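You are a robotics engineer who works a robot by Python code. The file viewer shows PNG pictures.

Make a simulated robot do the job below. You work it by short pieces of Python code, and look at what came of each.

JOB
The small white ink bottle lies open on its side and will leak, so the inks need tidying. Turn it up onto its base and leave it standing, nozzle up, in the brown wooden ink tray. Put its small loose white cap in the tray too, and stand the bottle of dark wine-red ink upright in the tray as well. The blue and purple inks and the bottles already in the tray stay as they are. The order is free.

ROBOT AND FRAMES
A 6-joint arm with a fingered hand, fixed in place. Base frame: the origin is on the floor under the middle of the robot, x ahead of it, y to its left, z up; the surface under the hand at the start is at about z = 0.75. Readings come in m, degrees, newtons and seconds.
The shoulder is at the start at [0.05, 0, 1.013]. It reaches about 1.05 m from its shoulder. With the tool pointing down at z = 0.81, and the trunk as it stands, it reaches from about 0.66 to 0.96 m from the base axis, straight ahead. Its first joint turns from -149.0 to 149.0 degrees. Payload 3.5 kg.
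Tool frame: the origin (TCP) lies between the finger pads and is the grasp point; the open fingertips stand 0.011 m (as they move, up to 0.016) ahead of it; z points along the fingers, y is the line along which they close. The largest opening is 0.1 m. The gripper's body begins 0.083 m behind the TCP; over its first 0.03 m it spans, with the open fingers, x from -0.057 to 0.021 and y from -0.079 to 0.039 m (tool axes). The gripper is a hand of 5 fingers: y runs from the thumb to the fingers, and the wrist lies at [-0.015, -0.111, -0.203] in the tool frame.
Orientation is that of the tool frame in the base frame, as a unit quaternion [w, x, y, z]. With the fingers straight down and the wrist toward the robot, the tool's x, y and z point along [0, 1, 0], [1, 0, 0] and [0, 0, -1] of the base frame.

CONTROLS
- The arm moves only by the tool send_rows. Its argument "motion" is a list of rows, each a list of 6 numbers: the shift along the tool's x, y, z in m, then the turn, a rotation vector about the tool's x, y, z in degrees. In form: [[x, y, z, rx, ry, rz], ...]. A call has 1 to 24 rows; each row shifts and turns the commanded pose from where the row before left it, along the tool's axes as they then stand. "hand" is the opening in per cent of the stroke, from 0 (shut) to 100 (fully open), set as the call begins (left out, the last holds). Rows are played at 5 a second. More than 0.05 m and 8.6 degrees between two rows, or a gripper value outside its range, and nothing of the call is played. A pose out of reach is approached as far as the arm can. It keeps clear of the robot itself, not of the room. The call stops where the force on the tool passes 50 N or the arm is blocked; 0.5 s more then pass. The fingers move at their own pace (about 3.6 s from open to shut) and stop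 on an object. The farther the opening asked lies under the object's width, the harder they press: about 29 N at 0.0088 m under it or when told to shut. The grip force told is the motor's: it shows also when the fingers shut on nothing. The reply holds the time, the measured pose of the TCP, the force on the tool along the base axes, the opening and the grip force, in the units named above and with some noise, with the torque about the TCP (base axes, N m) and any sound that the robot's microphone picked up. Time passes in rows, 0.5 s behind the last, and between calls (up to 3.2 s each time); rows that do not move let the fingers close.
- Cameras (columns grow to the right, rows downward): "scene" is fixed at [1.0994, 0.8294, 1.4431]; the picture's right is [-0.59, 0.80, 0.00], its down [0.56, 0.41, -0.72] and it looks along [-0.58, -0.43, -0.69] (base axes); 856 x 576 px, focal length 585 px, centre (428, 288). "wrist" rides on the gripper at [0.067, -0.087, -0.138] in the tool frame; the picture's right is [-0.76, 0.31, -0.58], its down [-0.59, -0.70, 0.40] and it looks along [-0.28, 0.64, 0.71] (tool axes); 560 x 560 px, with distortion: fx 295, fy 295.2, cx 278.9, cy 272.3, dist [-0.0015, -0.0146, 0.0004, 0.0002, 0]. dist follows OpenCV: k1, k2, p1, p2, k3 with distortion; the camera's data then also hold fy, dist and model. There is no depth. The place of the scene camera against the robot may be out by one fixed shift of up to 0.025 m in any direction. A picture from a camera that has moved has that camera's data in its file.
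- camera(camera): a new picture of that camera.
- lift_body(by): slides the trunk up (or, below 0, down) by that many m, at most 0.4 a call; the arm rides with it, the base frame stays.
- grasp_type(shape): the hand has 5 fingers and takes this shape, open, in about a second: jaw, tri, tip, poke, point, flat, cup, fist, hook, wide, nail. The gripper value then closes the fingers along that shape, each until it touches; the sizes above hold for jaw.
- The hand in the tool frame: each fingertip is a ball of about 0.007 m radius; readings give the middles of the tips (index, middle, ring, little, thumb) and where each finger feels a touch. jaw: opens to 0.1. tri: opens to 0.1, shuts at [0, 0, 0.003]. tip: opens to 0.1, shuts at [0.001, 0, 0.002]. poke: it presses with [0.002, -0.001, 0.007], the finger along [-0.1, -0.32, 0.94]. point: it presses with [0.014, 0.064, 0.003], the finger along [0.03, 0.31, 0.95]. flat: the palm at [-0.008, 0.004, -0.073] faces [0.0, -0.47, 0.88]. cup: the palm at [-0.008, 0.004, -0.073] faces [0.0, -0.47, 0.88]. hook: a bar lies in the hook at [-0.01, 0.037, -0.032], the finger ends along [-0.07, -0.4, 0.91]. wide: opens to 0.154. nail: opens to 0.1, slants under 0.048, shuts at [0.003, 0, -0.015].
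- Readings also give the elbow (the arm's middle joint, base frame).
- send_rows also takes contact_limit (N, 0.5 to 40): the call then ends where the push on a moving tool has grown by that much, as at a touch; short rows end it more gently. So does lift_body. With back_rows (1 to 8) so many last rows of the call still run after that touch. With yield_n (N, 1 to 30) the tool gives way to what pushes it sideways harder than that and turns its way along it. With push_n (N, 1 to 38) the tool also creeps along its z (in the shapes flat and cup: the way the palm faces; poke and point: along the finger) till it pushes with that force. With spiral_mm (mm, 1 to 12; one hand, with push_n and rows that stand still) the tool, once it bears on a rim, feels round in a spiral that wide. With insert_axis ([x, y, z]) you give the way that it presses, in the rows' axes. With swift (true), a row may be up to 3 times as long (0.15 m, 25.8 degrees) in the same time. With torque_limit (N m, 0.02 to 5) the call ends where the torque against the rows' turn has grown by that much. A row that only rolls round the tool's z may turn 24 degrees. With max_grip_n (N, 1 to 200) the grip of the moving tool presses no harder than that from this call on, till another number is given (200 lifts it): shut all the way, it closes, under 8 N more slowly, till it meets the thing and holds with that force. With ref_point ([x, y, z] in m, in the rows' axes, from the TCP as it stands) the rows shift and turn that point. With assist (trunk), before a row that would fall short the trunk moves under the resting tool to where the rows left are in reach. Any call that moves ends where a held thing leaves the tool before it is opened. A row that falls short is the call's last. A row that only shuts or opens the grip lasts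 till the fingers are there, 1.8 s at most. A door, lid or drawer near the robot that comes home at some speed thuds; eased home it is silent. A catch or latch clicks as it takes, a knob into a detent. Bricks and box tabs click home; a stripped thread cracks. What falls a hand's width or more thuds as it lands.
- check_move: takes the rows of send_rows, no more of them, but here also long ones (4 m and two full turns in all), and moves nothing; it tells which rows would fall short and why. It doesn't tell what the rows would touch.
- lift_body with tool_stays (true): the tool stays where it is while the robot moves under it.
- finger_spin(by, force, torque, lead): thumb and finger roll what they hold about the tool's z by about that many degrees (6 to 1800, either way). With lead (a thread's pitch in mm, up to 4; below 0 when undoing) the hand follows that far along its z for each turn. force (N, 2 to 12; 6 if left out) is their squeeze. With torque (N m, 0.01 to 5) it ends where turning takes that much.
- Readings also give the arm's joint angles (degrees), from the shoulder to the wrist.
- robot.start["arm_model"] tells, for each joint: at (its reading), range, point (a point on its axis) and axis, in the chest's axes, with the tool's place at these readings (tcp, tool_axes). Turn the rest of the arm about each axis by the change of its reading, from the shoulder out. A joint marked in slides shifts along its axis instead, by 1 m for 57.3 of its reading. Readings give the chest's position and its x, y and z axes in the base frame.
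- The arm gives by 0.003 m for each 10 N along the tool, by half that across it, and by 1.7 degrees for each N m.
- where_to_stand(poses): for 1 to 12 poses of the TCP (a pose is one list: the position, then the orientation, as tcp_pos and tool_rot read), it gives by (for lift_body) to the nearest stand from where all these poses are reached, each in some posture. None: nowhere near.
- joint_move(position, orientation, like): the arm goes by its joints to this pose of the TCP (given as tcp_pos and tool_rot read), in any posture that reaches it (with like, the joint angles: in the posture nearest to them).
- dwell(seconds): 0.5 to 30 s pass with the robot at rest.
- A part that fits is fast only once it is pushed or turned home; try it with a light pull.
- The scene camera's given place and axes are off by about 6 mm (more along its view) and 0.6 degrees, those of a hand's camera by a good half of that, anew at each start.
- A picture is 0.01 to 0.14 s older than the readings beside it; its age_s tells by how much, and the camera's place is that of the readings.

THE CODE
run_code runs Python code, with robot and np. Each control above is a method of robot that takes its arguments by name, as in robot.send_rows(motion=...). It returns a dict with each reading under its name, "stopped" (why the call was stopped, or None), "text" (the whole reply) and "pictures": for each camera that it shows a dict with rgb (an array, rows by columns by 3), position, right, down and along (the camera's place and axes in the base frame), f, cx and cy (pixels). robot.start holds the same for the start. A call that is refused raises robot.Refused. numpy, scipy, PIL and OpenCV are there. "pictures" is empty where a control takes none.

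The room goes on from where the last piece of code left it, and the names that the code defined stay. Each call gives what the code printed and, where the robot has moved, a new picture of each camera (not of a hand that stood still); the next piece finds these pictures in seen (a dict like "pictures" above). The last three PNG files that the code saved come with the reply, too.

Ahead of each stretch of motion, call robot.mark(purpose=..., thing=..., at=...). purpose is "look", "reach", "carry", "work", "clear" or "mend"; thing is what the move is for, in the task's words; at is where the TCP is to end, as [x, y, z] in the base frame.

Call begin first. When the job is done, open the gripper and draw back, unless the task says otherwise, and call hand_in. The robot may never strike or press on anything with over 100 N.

Request:
begin()

```text
The code runs in /workdir/runs/start0.
time_s: 0.0
tcp_pos: [0.4105, 0.4631, 0.9861]
tool_rot: [0.001, 0.707, 0.707, -0.001]
force: [0.1, 0.5, 0.0]
ft_torque: [-0.02, -0.03, 0.02]
width: 0.1002
grasp_force: 0.1
shape: jaw
fingertips: [[0.0062, 0.0557, 0.0], [-0.011, 0.0572, 0.0041], [-0.0279, 0.0573, -0.0002], [-0.043, 0.0527, -0.0211], [-0.0008, -0.0587, 0.0032]]
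joint angles: [-60.8, 109.2, 0.0, 3.5, -31.6, -89.1, 55.5]
elbow: [0.2543, 0.3635, 1.1592]
trunk travel left (down, up): [-0.508, 0.202]
chest position: [-0.0018, 0.0017, 1.0133]
chest axes: [[1.0, 0.0002, 0.0012], [-0.0002, 1.0, -0.0017], [-0.0013, 0.0017, 1.0]]
at 0 s; pictures: scene, wrist
```

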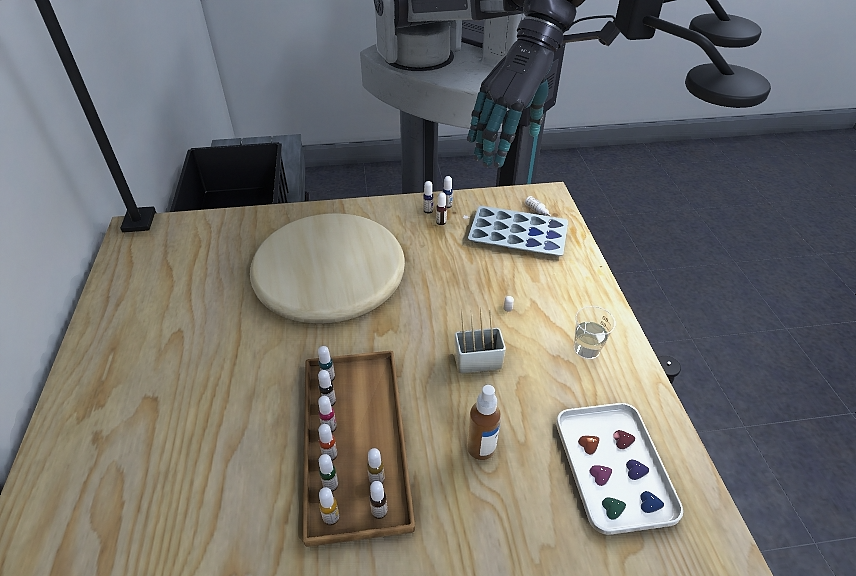

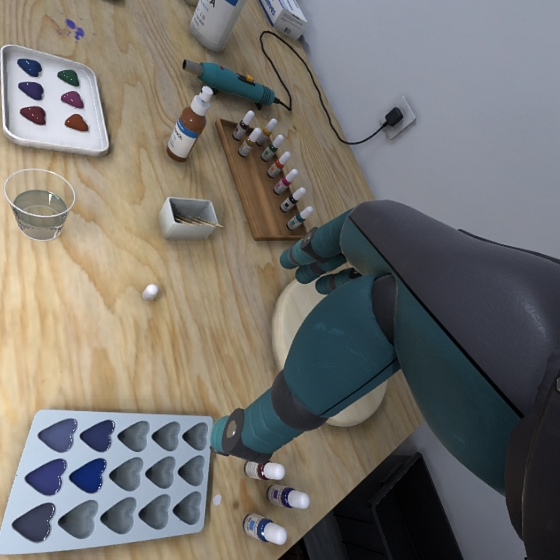

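```python
import numpy as np, cv2
from PIL import Image
s=robot.start
for k,v in s.items():
    if k not in('pictures','text'): print(k,v)
for c,p in s['pictures'].items():
    print(c,{k:v for k,v in p.items() if k!='rgb'})
def crop(p,box,name,k=6):
    im=Image.fromarray(p['rgb']).crop(box)
    im=im.resize((im.width*k,im.height*k),Image.BICUBIC); im.save(name)
P0=s['pictures']
crop(P0['scene'],(410,160,590,270),'a.png',7)
crop(P0['wrist'],(200,430,330,560),'b.png',8)
crop(P0['scene'],(280,280,540,560),'c.png',4)
```

```text
stopped None
time_s 0.0
tcp_pos [0.4105, 0.4631, 0.9861]
tool_rot [0.001, 0.707, 0.707, -0.001]
force [0.1, 0.5, 0.0]
ft_torque [-0.02, -0.03, 0.02]
width 0.1002
grasp_force 0.1
shape jaw
fingertips [[0.0062, 0.0557, 0.0], [-0.011, 0.0572, 0.0041], [-0.0279, 0.0573, -0.0002], [-0.043, 0.0527, -0.0211], [-0.0008, -0.0587, 0.0032]]
joint angles [-60.8, 109.2, 0.0, 3.5, -31.6, -89.1, 55.5]
elbow [0.2543, 0.3635, 1.1592]
trunk travel left (down, up) [-0.508, 0.202]
chest position [-0.0018, 0.0017, 1.0133]
chest axes [[1.0, 0.0002, 0.0012], [-0.0002, 1.0, -0.0017], [-0.0013, 0.0017, 1.0]]
arm_model {'at': [-60.76, 109.15, 0.0, 3.51, -31.64, -89.08, 55.53], 'range': [[-147.0, 147.0], [38.0, 138.0], [0.0, 0.0], [0.0, 19.0], [-164.0, 164.0], [-115.0, 115.0], [-172.0, 172.0]], 'point': [[0.0511, -0.0015, -0.1298], [0.0513, -0.0017, 0.0002], [0.2175, 0.2948, 0.1186], [0.2551, 0.3618, 0.1454], [0.2551, 0.3618, 0.1454], [0.3013, 0.4442, 0.1783], [0.3403, 0.4443, 0.1263]], 'axis': [[-0.0012, 0.0017, -1.0], [0.8725, -0.4885, -0.0019], [0.0, 0.0, 0.0], [0.4619, 0.8237, 0.3289], [0.4619, 0.8237, 0.3289], [0.6594, -0.5669, 0.4937], [0.6005, 0.0021, -0.7996]], 'slides': [False, False, False, True, False, False, False], 'tcp': [0.4122, 0.4597, -0.0248], 'tool_axes':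 [[-0.0003, 1.0, 0.0024], [1.0, 0.0003, -0.0017], [-0.0017, 0.0024, -1.0]]}
scene {'position': array([1.0994, 0.8294, 1.4431]), 'right': array([-0.5934,  0.8049,  0.    ]), 'down': array([ 0.5594,  0.4124, -0.7191]), 'along': array([-0.5788, -0.4267, -0.695 ]), 'f': 585.1, 'cx': 428.0, 'cy': 288.0, 'age_s': 0.102}
wrist {'position': array([0.3235, 0.5296, 1.1262]), 'right': array([ 0.3059, -0.7565,  0.5781]), 'down': array([-0.7019, -0.5893, -0.3999]), 'along': array([ 0.6432, -0.2834, -0.7113]), 'f': 295.0, 'cx': 278.9, 'cy': 272.3, 'fy': 295.2, 'dist': array([-0.0015, -0.0146,  0.0004,  0.0002,  0.    ]), 'model': 'radial', 'age_s': 0.109}
at 0 s; pictures: a.png, b.png, c.png
```

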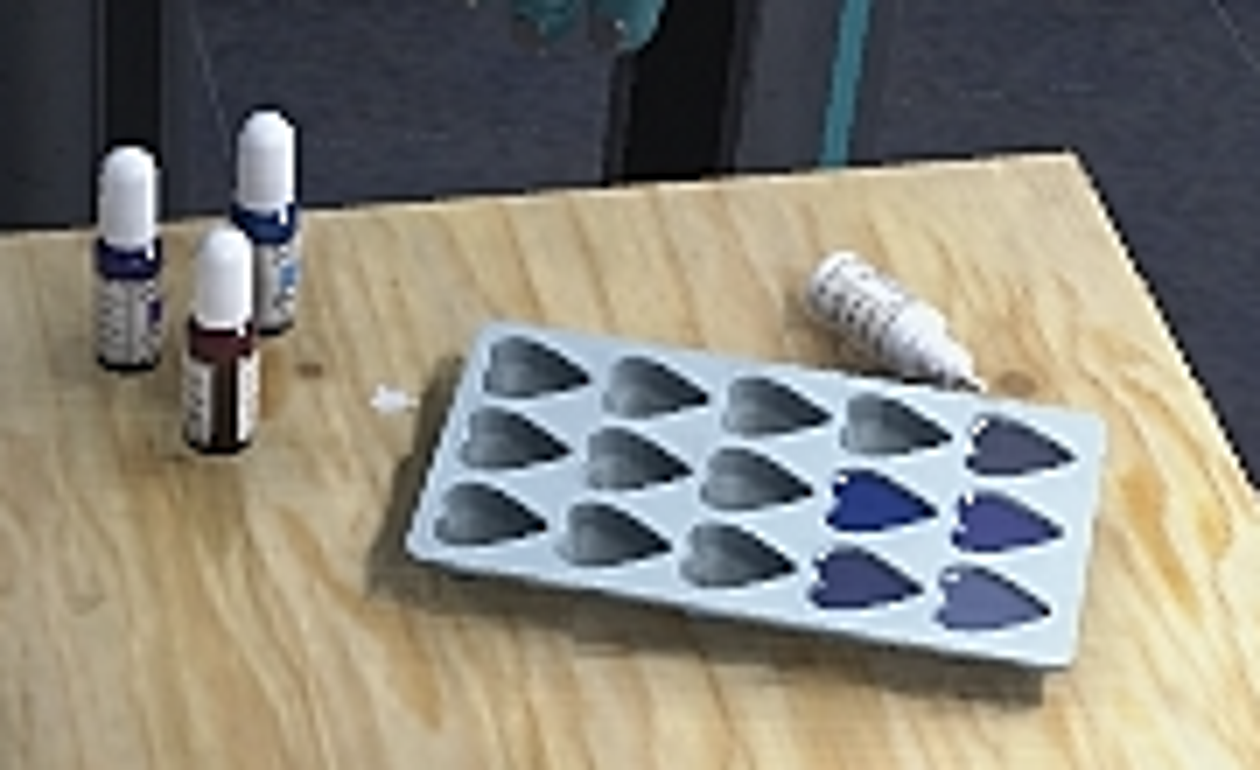

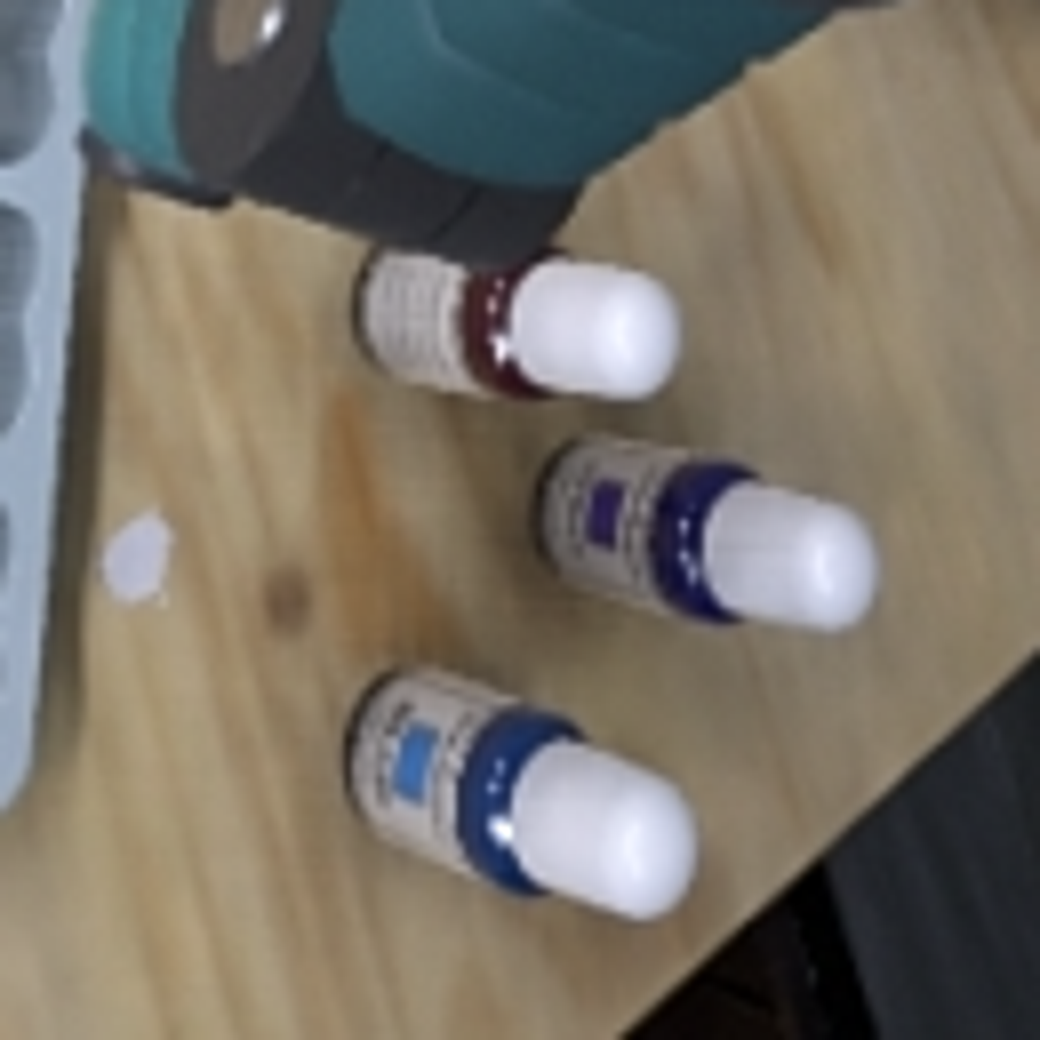

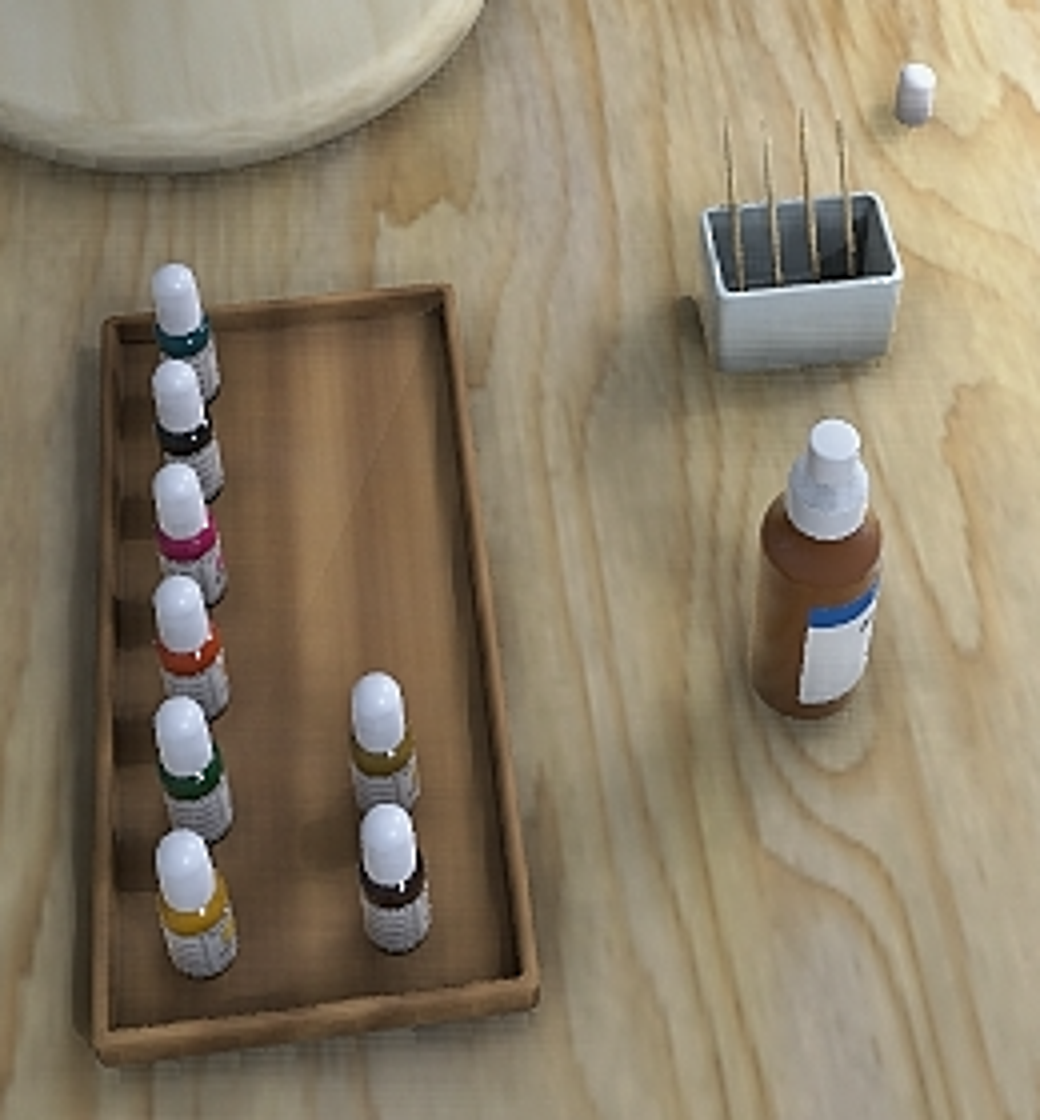

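```python
def ray(p,u,v):
    if 'dist' in p:
        K=np.array([[p['f'],0,p['cx']],[0,p['fy'],p['cy']],[0,0,1]])
        x,y=cv2.undistortPoints(np.array([[[u,v]]],float),K,np.array(p['dist'],float))[0,0]
    else: x,y=(u-p['cx'])/p['f'],(v-p['cy'])/p['f']
    d=x*np.array(p['right'])+y*np.array(p['down'])+np.array(p['along'])
    return np.array(p['position'],float),d/np.linalg.norm(d)
def onz(p,u,v,z):
    o,d=ray(p,u,v); return o+d*(z-o[2])/d[2]
def proj(p,X):
    X=np.atleast_2d(X)-np.array(p['position'])
    c=np.stack([X@np.array(p['right']),X@np.array(p['down']),X@np.array(p['along'])],1)
    x,y=c[:,0]/c[:,2],c[:,1]/c[:,2]
    if 'dist' in p:
        k1,k2,p1,p2,k3=p['dist']; r2=x*x+y*y; s=1+k1*r2+k2*r2*r2+k3*r2**3
        x,y=x*s+2*p1*x*y+p2*(r2+2*x*x), y*s+p1*(r2+2*y*y)+2*p2*x*y
    return np.stack([p['cx']+p['f']*x,p['cy']+p.get('fy',p['f'])*y],1).squeeze()
def tri(*rs):
    A=np.zeros((3,3));b=np.zeros(3)
    for o,d in rs:
        M=np.eye(3)-np.outer(d,d);A+=M;b+=M@o
    X=np.linalg.solve(A,b)
    return X,[np.linalg.norm(np.cross(X-o,d)) for o,d in rs]
from PIL import ImageDraw
def cropg(p,box,name,k=6,step=10,pts=None):
    im=Image.fromarray(p['rgb'] if isinstance(p,dict) else p).crop(box)
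    im=im.resize((im.width*k,im.height*k),Image.BICUBIC); d=ImageDraw.Draw(im)
    for u in range(-(-box[0]//step)*step,box[2],step):
        x=(u-box[0]+.5)*k; d.line([(x,0),(x,8)],fill=(255,0,0)); d.text((x+2,8),str(u),fill=(255,0,0))
        for v in range(-(-box[1]//step)*step,box[3],step):
            y=(v-box[1]+.5)*k; d.ellipse([x-1,y-1,x+1,y+1],fill=(255,0,0))
    for v in range(-(-box[1]//step)*step,box[3],step):
        y=(v-box[1]+.5)*k; d.line([(0,y),(8,y)],fill=(255,0,0)); d.text((10,y-5),str(v),fill=(255,0,0))
    if pts is not None:
        for u,v in np.atleast_2d(pts):
            x=(u-box[0]+.5)*k;y=(v-box[1]+.5)*k; d.ellipse([x-1.5,y-1.5,x+1.5,y+1.5],fill=(0,255,0))
    im.save(name)
def avgpic(c,n=6):
    ps=[robot.camera(camera=c)['pictures'][c] for i in range(n)]
    q=dict(ps[-1]); q['rgb']=np.mean([p['rgb'].astype(float) for p in ps],0).round().astype(np.uint8)
    for k in('position','right','down','along'): q[k]=np.mean([p[k] for p in ps],0)
    return q
S0=avgpic('scene');W0=avgpic('wrist')
print({k:v for k,v in W0.items() if k!='rgb'})
cropg(W0,(0,390,230,560),'a.png',6)
cropg(W0,(130,70,330,310),'b.png',5)
cropg(W0,(0,30,130,250),'c.png',6)
```

```text
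{'position': array([0.3235, 0.5296, 1.1262]), 'right': array([ 0.3059, -0.7565,  0.5781]), 'down': array([-0.7019, -0.5893, -0.3999]), 'along': array([ 0.6432, -0.2834, -0.7113]), 'f': 295.0, 'cx': 278.9, 'cy': 272.3, 'fy': 295.2, 'dist': array([-0.0015, -0.0146,  0.0004,  0.0002,  0.    ]), 'model': 'radial', 'age_s': 0.109}
at 0 s; pictures: a.png, b.png, c.png
```

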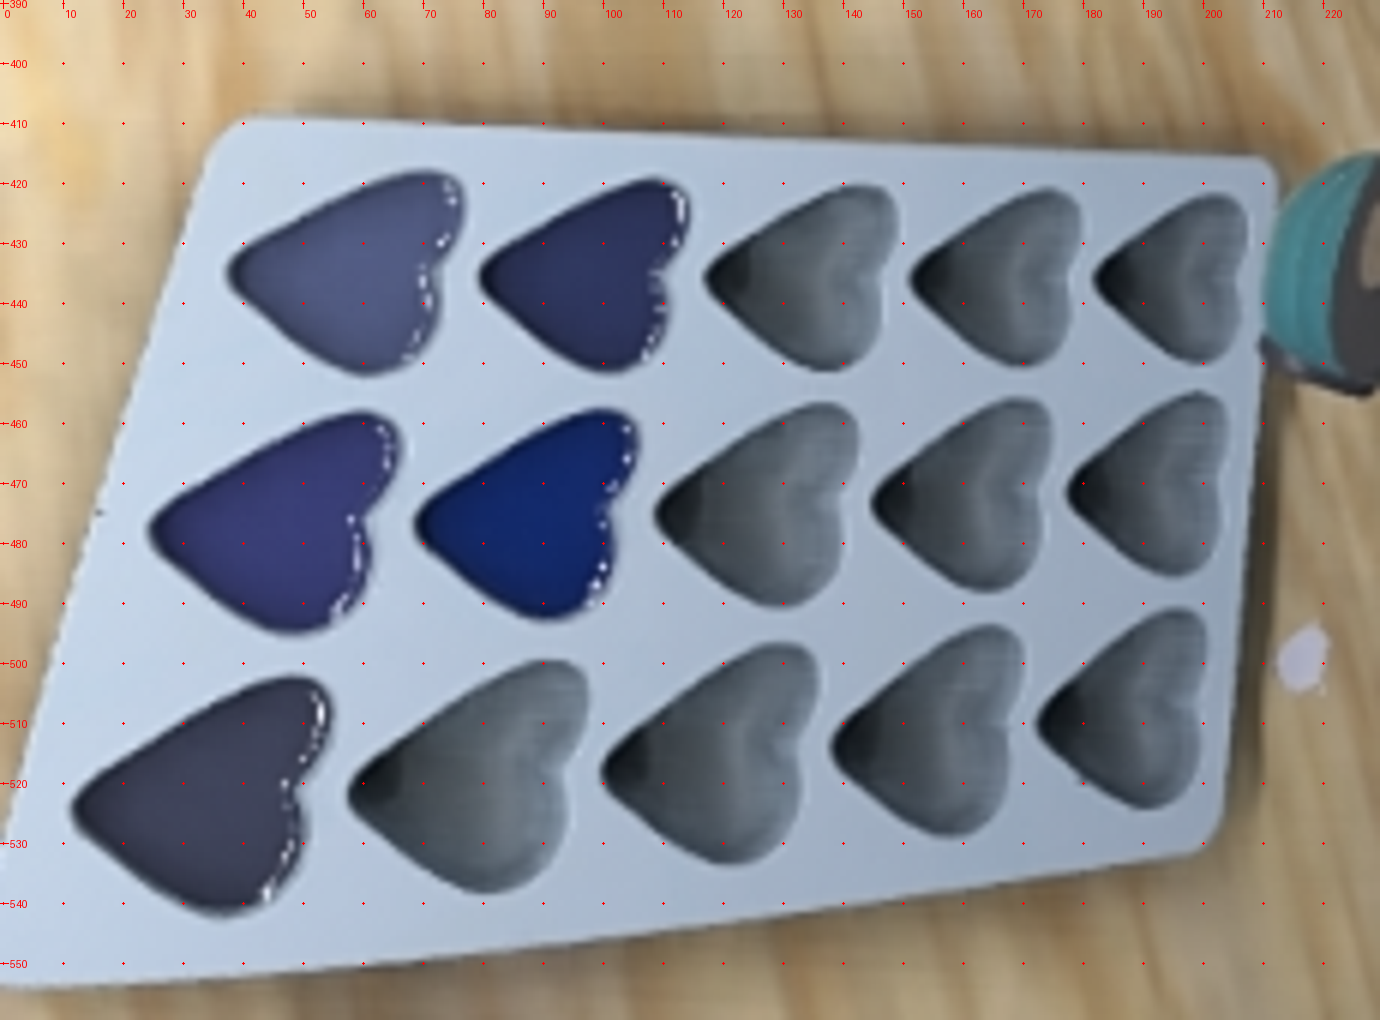

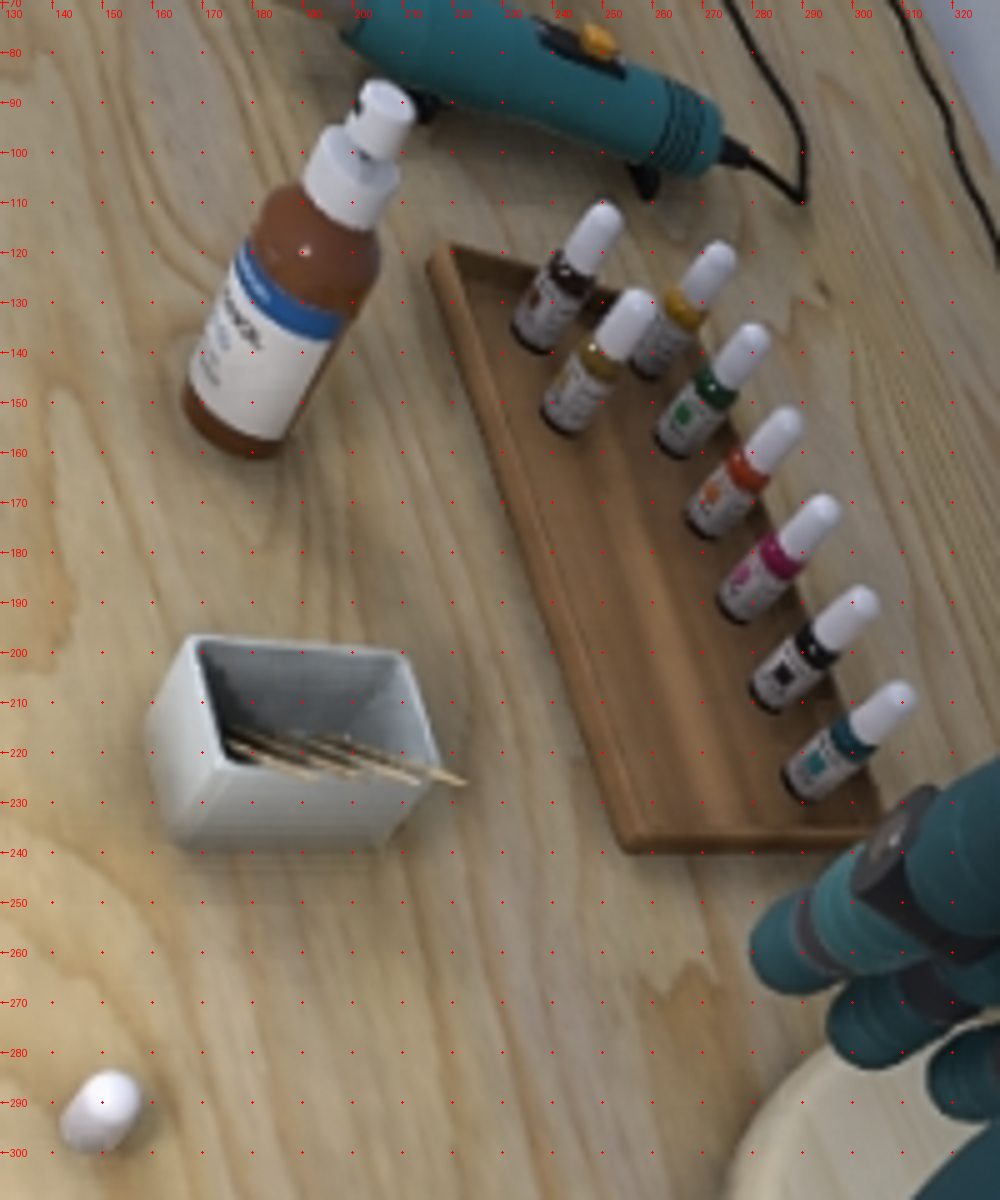

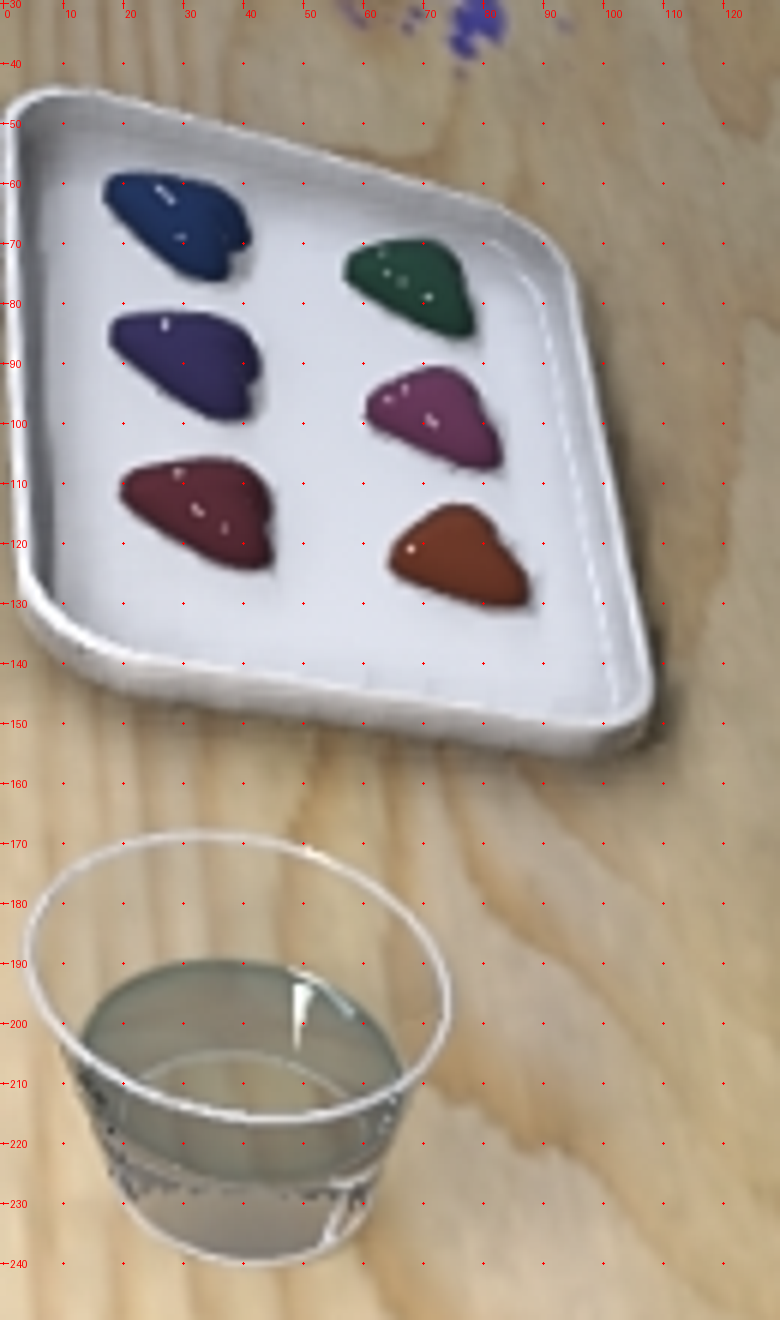

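```python
cropg(S0,(415,165,580,265),'a.png',8)
cropg(S0,(295,285,525,550),'b.png',5)
cropg(S0,(455,0,620,175),'c.png',7)
```

```text
at 0 s; pictures: a.png, b.png, c.png
```

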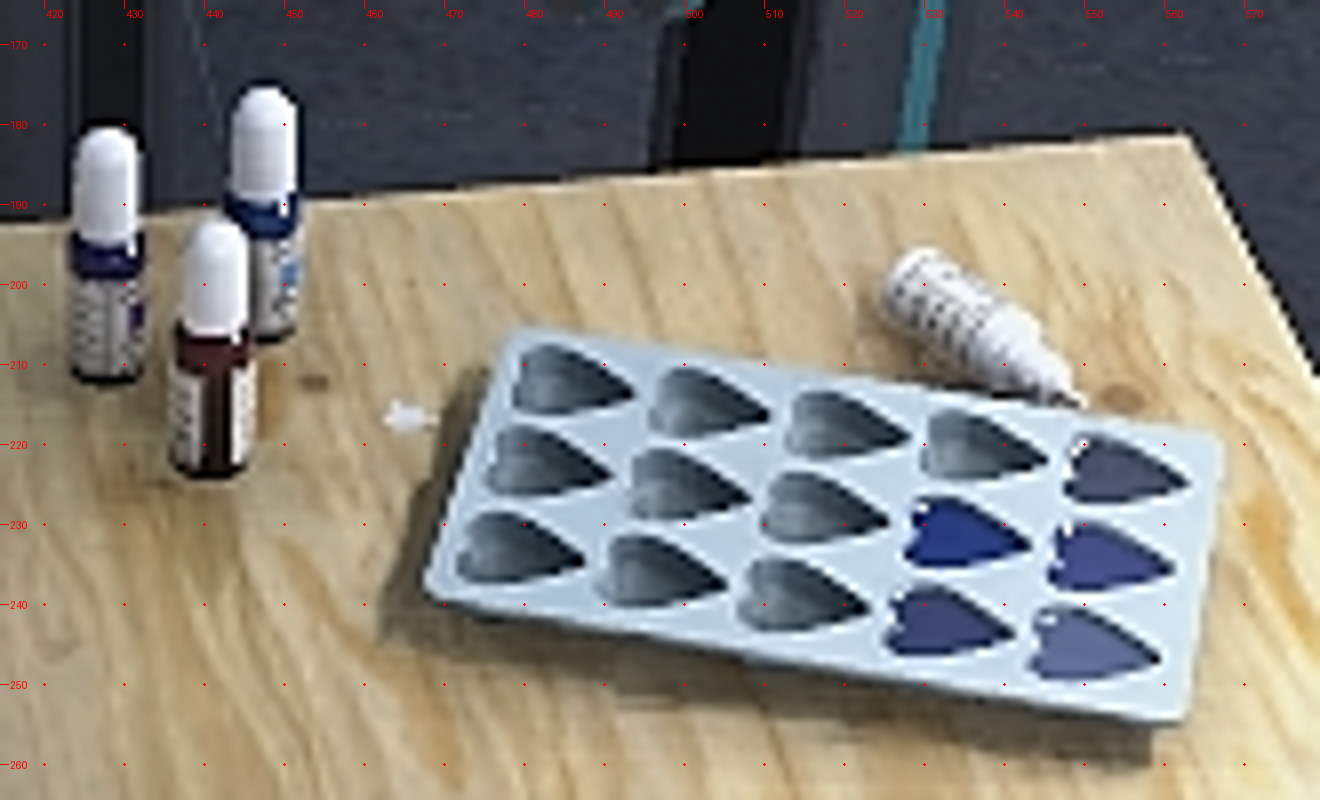

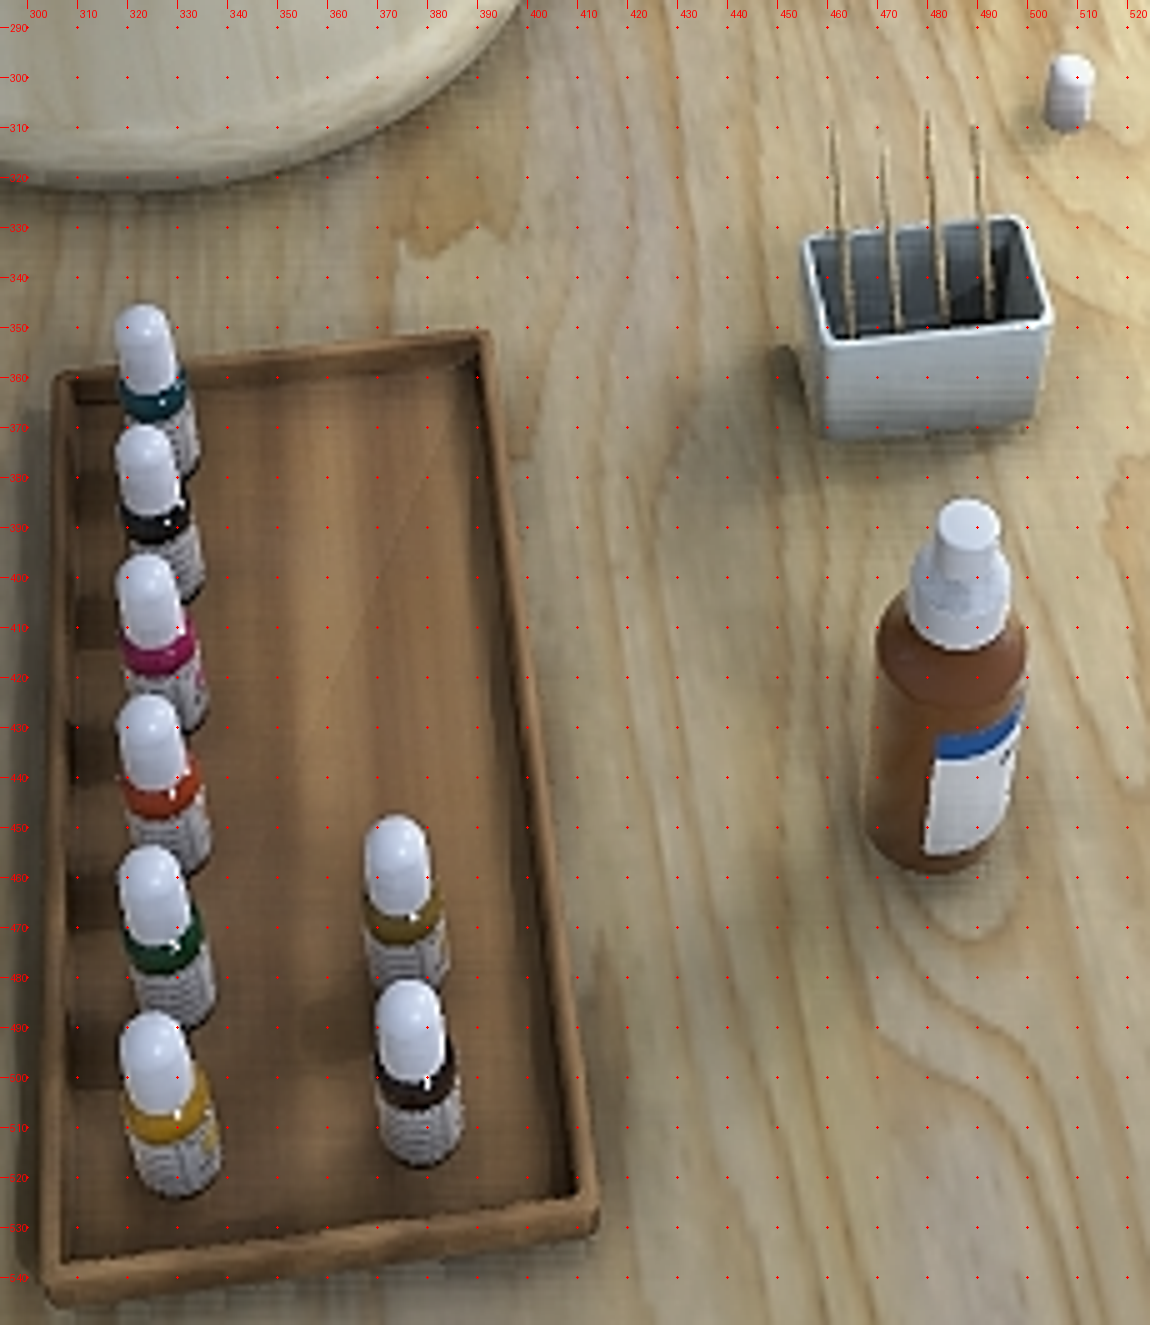

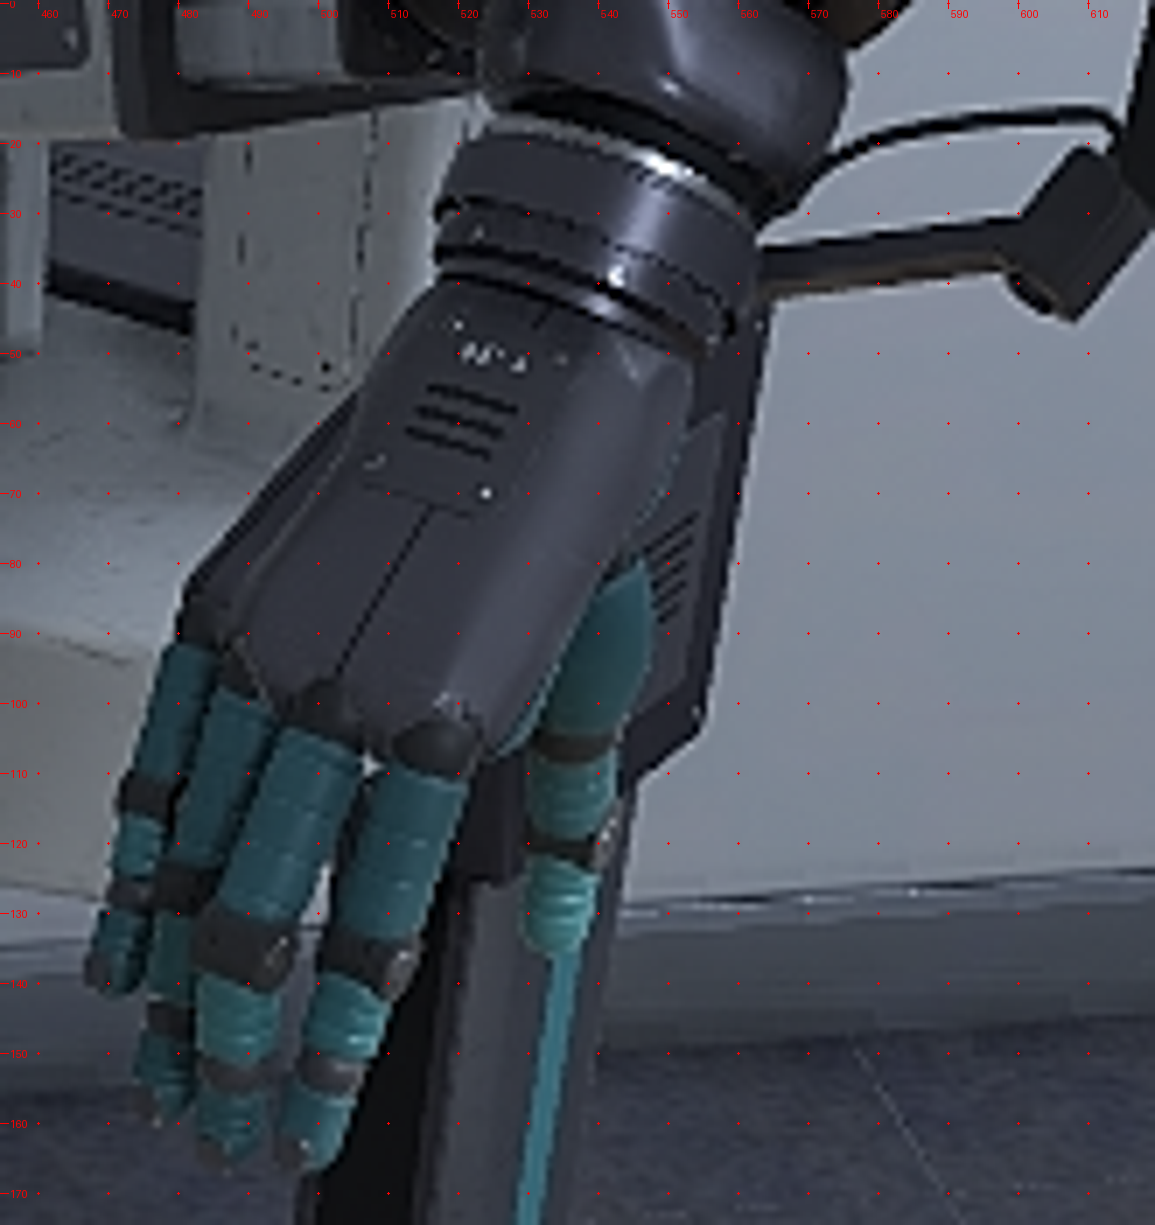

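```python
from scipy.spatial.transform import Rotation as Rot
from scipy.optimize import least_squares
np.set_printoptions(precision=4,suppress=True,linewidth=150)
def q2R(q): return Rot.from_quat([q[1],q[2],q[3],q[0]]).as_matrix()
def R2q(R):
    q=Rot.from_matrix(R).as_quat(); return [float(q[3]),float(q[0]),float(q[1]),float(q[2])]
R0=q2R(s['tool_rot']);p0=np.array(s['tcp_pos'])
tips=p0+np.array(s['fingertips'])@R0.T
print(proj(S0,tips));print(proj(W0,tips))
M={'h11':((559.8,246.7),(37.2,434.8)),'h12':((541.3,243.3),(79,435.5)),'h13':((523.4,240.3),(116.7,435.8)),'h14':((505.5,237.3),(151,435.8)),'h15':((487.6,234.6),(181.6,435.8)),
'h21':((561.6,235.4),(24.2,477.5)),'h22':((543.6,232.4),(68.5,476.5)),'h23':((525.8,229.4),(108.5,475)),'h24':((508.5,226.4),(144.5,473.3)),'h25':((491,223.6),(177.2,471.6)),
'h31':((563.2,224.6),(11.2,524)),'h32':((545.6,221.6),(57.3,521.3)),'h33':((528.3,218.9),(99.5,518)),'h34':((510.8,216.2),(137.8,514.2)),'h35':((493.8,213.5),(172.2,510.4)),
'spot':((465.2,216.4),(216.5,499.2)),'knot':((453.7,212.3),(235.4,504.5)),
'cap':((508.8,299.8),(152,289)),'wine':((441.6,195.7),(276.6,471.4)),'purple':((428,184.2),(301.4,500.5)),'blue':((447.7,179),(277.6,535.1)),
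'teal':((323.2,350.7),(308.7,209.7)),'black':((323.3,375),(301.5,190.5)),'pink':((323.6,401.2),(294,172)),'orange':((324.2,429.5),(286.5,154.5)),'green':((324.6,459.8),(279.7,137.7)),'yellow':((325.1,493.3),(273,121.2)),'olive':((373.6,453.7),(256.5,131)),'brown':((375.9,487),(250.3,113.5)),
'spray':((488.2,389.3),(207,90.3))}
for k,(a,b) in M.items():
    X,e=tri(ray(S0,*a),ray(W0,*b)); print(k,X,round(e[0]*2,4))
```

```text
[[487.9896 166.4262]
 [477.1476 165.4488]
 [467.525  159.1449]
 [461.2937 141.8203]
 [523.3335 134.4037]]
[[290.5944 260.1363]
 [305.2483 275.1771]
 [325.6736 286.1322]
 [360.4695 292.3936]
 [229.706  435.5632]]
h11 [0.3205 0.5391 0.774 ] 0.0112
h12 [0.333  0.5094 0.776 ] 0.0099
h13 [0.3452 0.4803 0.7772] 0.0092
h14 [0.3575 0.451  0.7782] 0.0083
h15 [0.3697 0.4216 0.7783] 0.0069
h21 [0.2915 0.5274 0.7753] 0.0116
h22 [0.304  0.4979 0.7768] 0.0107
h23 [0.3163 0.4685 0.7781] 0.0095
h24 [0.3284 0.4397 0.7795] 0.0086
h25 [0.3405 0.4103 0.78  ] 0.0074
h31 [0.2624 0.5156 0.7763] 0.0117
h32 [0.2751 0.4863 0.7783] 0.0107
h33 [0.2873 0.4571 0.7793] 0.0098
h34 [0.2996 0.4277 0.7799] 0.0083
h35 [0.3117 0.3986 0.7806] 0.0072
spot [0.3341 0.3507 0.7659] 0.0057
knot [0.3368 0.3263 0.7662] 0.0049
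cap [0.4899 0.5367 0.7765] 0.0081
wine [0.3741 0.3243 0.8242] 0.0027
purple [0.3607 0.2844 0.8253] 0.0012
blue [0.3265 0.3048 0.8267] 0.0018
teal [0.7664 0.4037 0.8201] 0.0012
black [0.7968 0.4326 0.8201] 0.0018
pink [0.8268 0.462  0.8198] 0.0015
orange [0.8564 0.4914 0.8189] 0.0009
green [0.886  0.5204 0.8186] 0.0007
yellow [0.916  0.55   0.8184] 0.0003
olive [0.8456 0.5612 0.8183] 0.0013
brown [0.8763 0.5905 0.8184] 0.0015
spray [0.7279 0.64   0.8814] 0.0055
at 0 s; pictures: none, as the robot has not moved
```

```python
def adjS(p,x):
    q=dict(p);Rr=Rot.from_rotvec(x[3:6]).as_matrix()
    q['position']=np.array(p['position'])+x[:3]
    for k in('right','down','along'): q[k]=Rr@np.array(p[k])
    return q
Cw=np.stack([R0.T@W0[k] for k in('right','down','along')],1) # cam axes in tool
def adjW(p,x):
    C=np.stack([p[k] for k in('right','down','along')],1)
    q=dict(p); q['position']=np.array(p['position'])+C@x[:3]
    C2=C@Rot.from_rotvec(x[3:6]).as_matrix()
    for i,k in enumerate(('right','down','along')): q[k]=C2[:,i]
    return q
tipS=np.array([(498.5,162.5),(487,162),(478,156),(470.5,138),(533.8,132)])
tipW=np.array([(288,260),(303.5,275),(322.5,286)])
names=list(M)
X0=np.array([tri(ray(S0,*M[k][0]),ray(W0,*M[k][1]))[0] for k in names])
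def res(x):
    S=adjS(S0,x[:6]);W=adjW(W0,x[6:12]);zt,zm,zb,zc=x[12:16];X=x[16:].reshape(-1,3)
    r=[x[:3]/0.015,x[3:6]/np.radians(.5),x[6:9]/0.003,x[9:12]/np.radians(.3),[(zt-.75)/.005]]
    r.append(((proj(S,X)-np.array([M[k][0] for k in names]))/.4).ravel())
    r.append(((proj(W,X)-np.array([M[k][1] for k in names]))/.6).ravel())
    r.append(((proj(S,tips)-tipS)/1.0).ravel()); r.append(((proj(W,tips[:3])-tipW)/1.5).ravel())
    for k,P in zip(names,X):
        if k[0]=='h': r.append([(P[2]-zm)/.0004])
        if k in('spot','knot'): r.append([(P[2]-zt)/.0004])
        if k in('wine','purple','blue'): r.append([(P[2]-zb)/.0004])
        if k in('teal','black','pink','orange','green','yellow','olive','brown'): r.append([(P[2]-zc)/.0004])
    r.append([(zc-zb-.005)/.002])
    return np.concatenate(r)
sol=least_squares(res,np.r_[np.zeros(12),.75,.77,.81,.815,X0.ravel()])
x=sol.x;print(sol.cost,x[:3],np.degrees(x[3:6]),x[6:9],np.degrees(x[9:12]),x[12:16])
cov=np.linalg.inv(sol.jac.T@sol.jac);print(np.sqrt(np.diag(cov))[:19])
xs,xw=x[:6].copy(),x[6:12].copy()
L=dict(zip(names,x[16:].reshape(-1,3)))
for k in L: print(k,L[k])
S=adjS(S0,xs);W=adjW(W0,xw);zt=x[12]
for n,uv,z in [('wb base',(527.5,199.8),zt+.01),('wb tip',(549.5,215),zt+.01),('tray1',(391.5,351.5),zt+.02),('tray2',(306,359.5),zt+.02),('tray3',(303.5,539),zt+.02),('tray4',(413,524),zt+.02),('tabcorner',(562.5,181),zt),('tabL',(112,217),zt),('tabR',(779,575),zt),
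 ('m1',(478,204.8),x[13]),('m2',(568,218.7),x[13]),('m3',(562.7,255),x[13]),('m4',(466.5,238.5),x[13])]:
    print(n,onz(S,*uv,z))
cropg(S0,(515,185,565,225),'a.png',20,5)
```

```text
6.997401829500605 [ 0.0038 -0.0061 -0.0008] [ 0.3767 -0.1661  0.6577] [ 0.0014 -0.0006  0.0001] [-0.2132  0.182  -0.0631] [0.7496 0.7657 0.81   0.8147]
[0.0061 0.0048 0.005  0.0035 0.0038 0.0043 0.0011 0.001  0.0019 0.0034 0.0038 0.0036 0.0026 0.0023 0.002  0.0022 0.0016 0.0012 0.0024]
h11 [0.323  0.5319 0.7657]
h12 [0.3353 0.5015 0.7657]
h13 [0.3477 0.4716 0.7658]
h14 [0.3602 0.4413 0.7658]
h15 [0.3727 0.4112 0.7657]
h21 [0.2931 0.5196 0.7657]
h22 [0.3054 0.4893 0.7657]
h23 [0.3176 0.459  0.7657]
h24 [0.3298 0.429  0.7658]
h25 [0.3422 0.3986 0.7658]
h31 [0.2628 0.5073 0.7657]
h32 [0.2752 0.477  0.7658]
h33 [0.2873 0.4468 0.7657]
h34 [0.2997 0.4163 0.7657]
h35 [0.312  0.386  0.7657]
spot [0.335  0.3362 0.7496]
knot [0.3377 0.3109 0.7496]
cap [0.4956 0.5305 0.7692]
wine [0.377  0.3093 0.81  ]
purple [0.3627 0.2671 0.81  ]
blue [0.3266 0.2871 0.81  ]
teal [0.7764 0.3978 0.8147]
black [0.8064 0.4273 0.8148]
pink [0.8362 0.457  0.8148]
orange [0.8657 0.4869 0.8147]
green [0.8949 0.5161 0.8147]
yellow [0.9246 0.5459 0.8148]
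olive [0.854  0.557  0.8147]
brown [0.8843 0.5866 0.8148]
spray [0.7349 0.636  0.8785]
wb base [0.2274 0.4111 0.7596]
wb tip [0.2447 0.4695 0.7596]
tray1 [0.693  0.4489 0.7696]
tray2 [0.7801 0.3591 0.7696]
tray3 [0.9663 0.5447 0.7696]
tray4 [0.8771 0.6337 0.7696]
tabcorner [0.1125 0.4296 0.7496]
tabL [ 0.7493 -0.2036  0.7496]
tabR [0.6666 0.9937 0.7496]
m1 [0.3077 0.3469 0.7657]
m2 [0.2414 0.506  0.7657]
m3 [0.3406 0.5469 0.7657]
m4 [0.4055 0.3868 0.7657]
at 0 s; pictures: a.png
```

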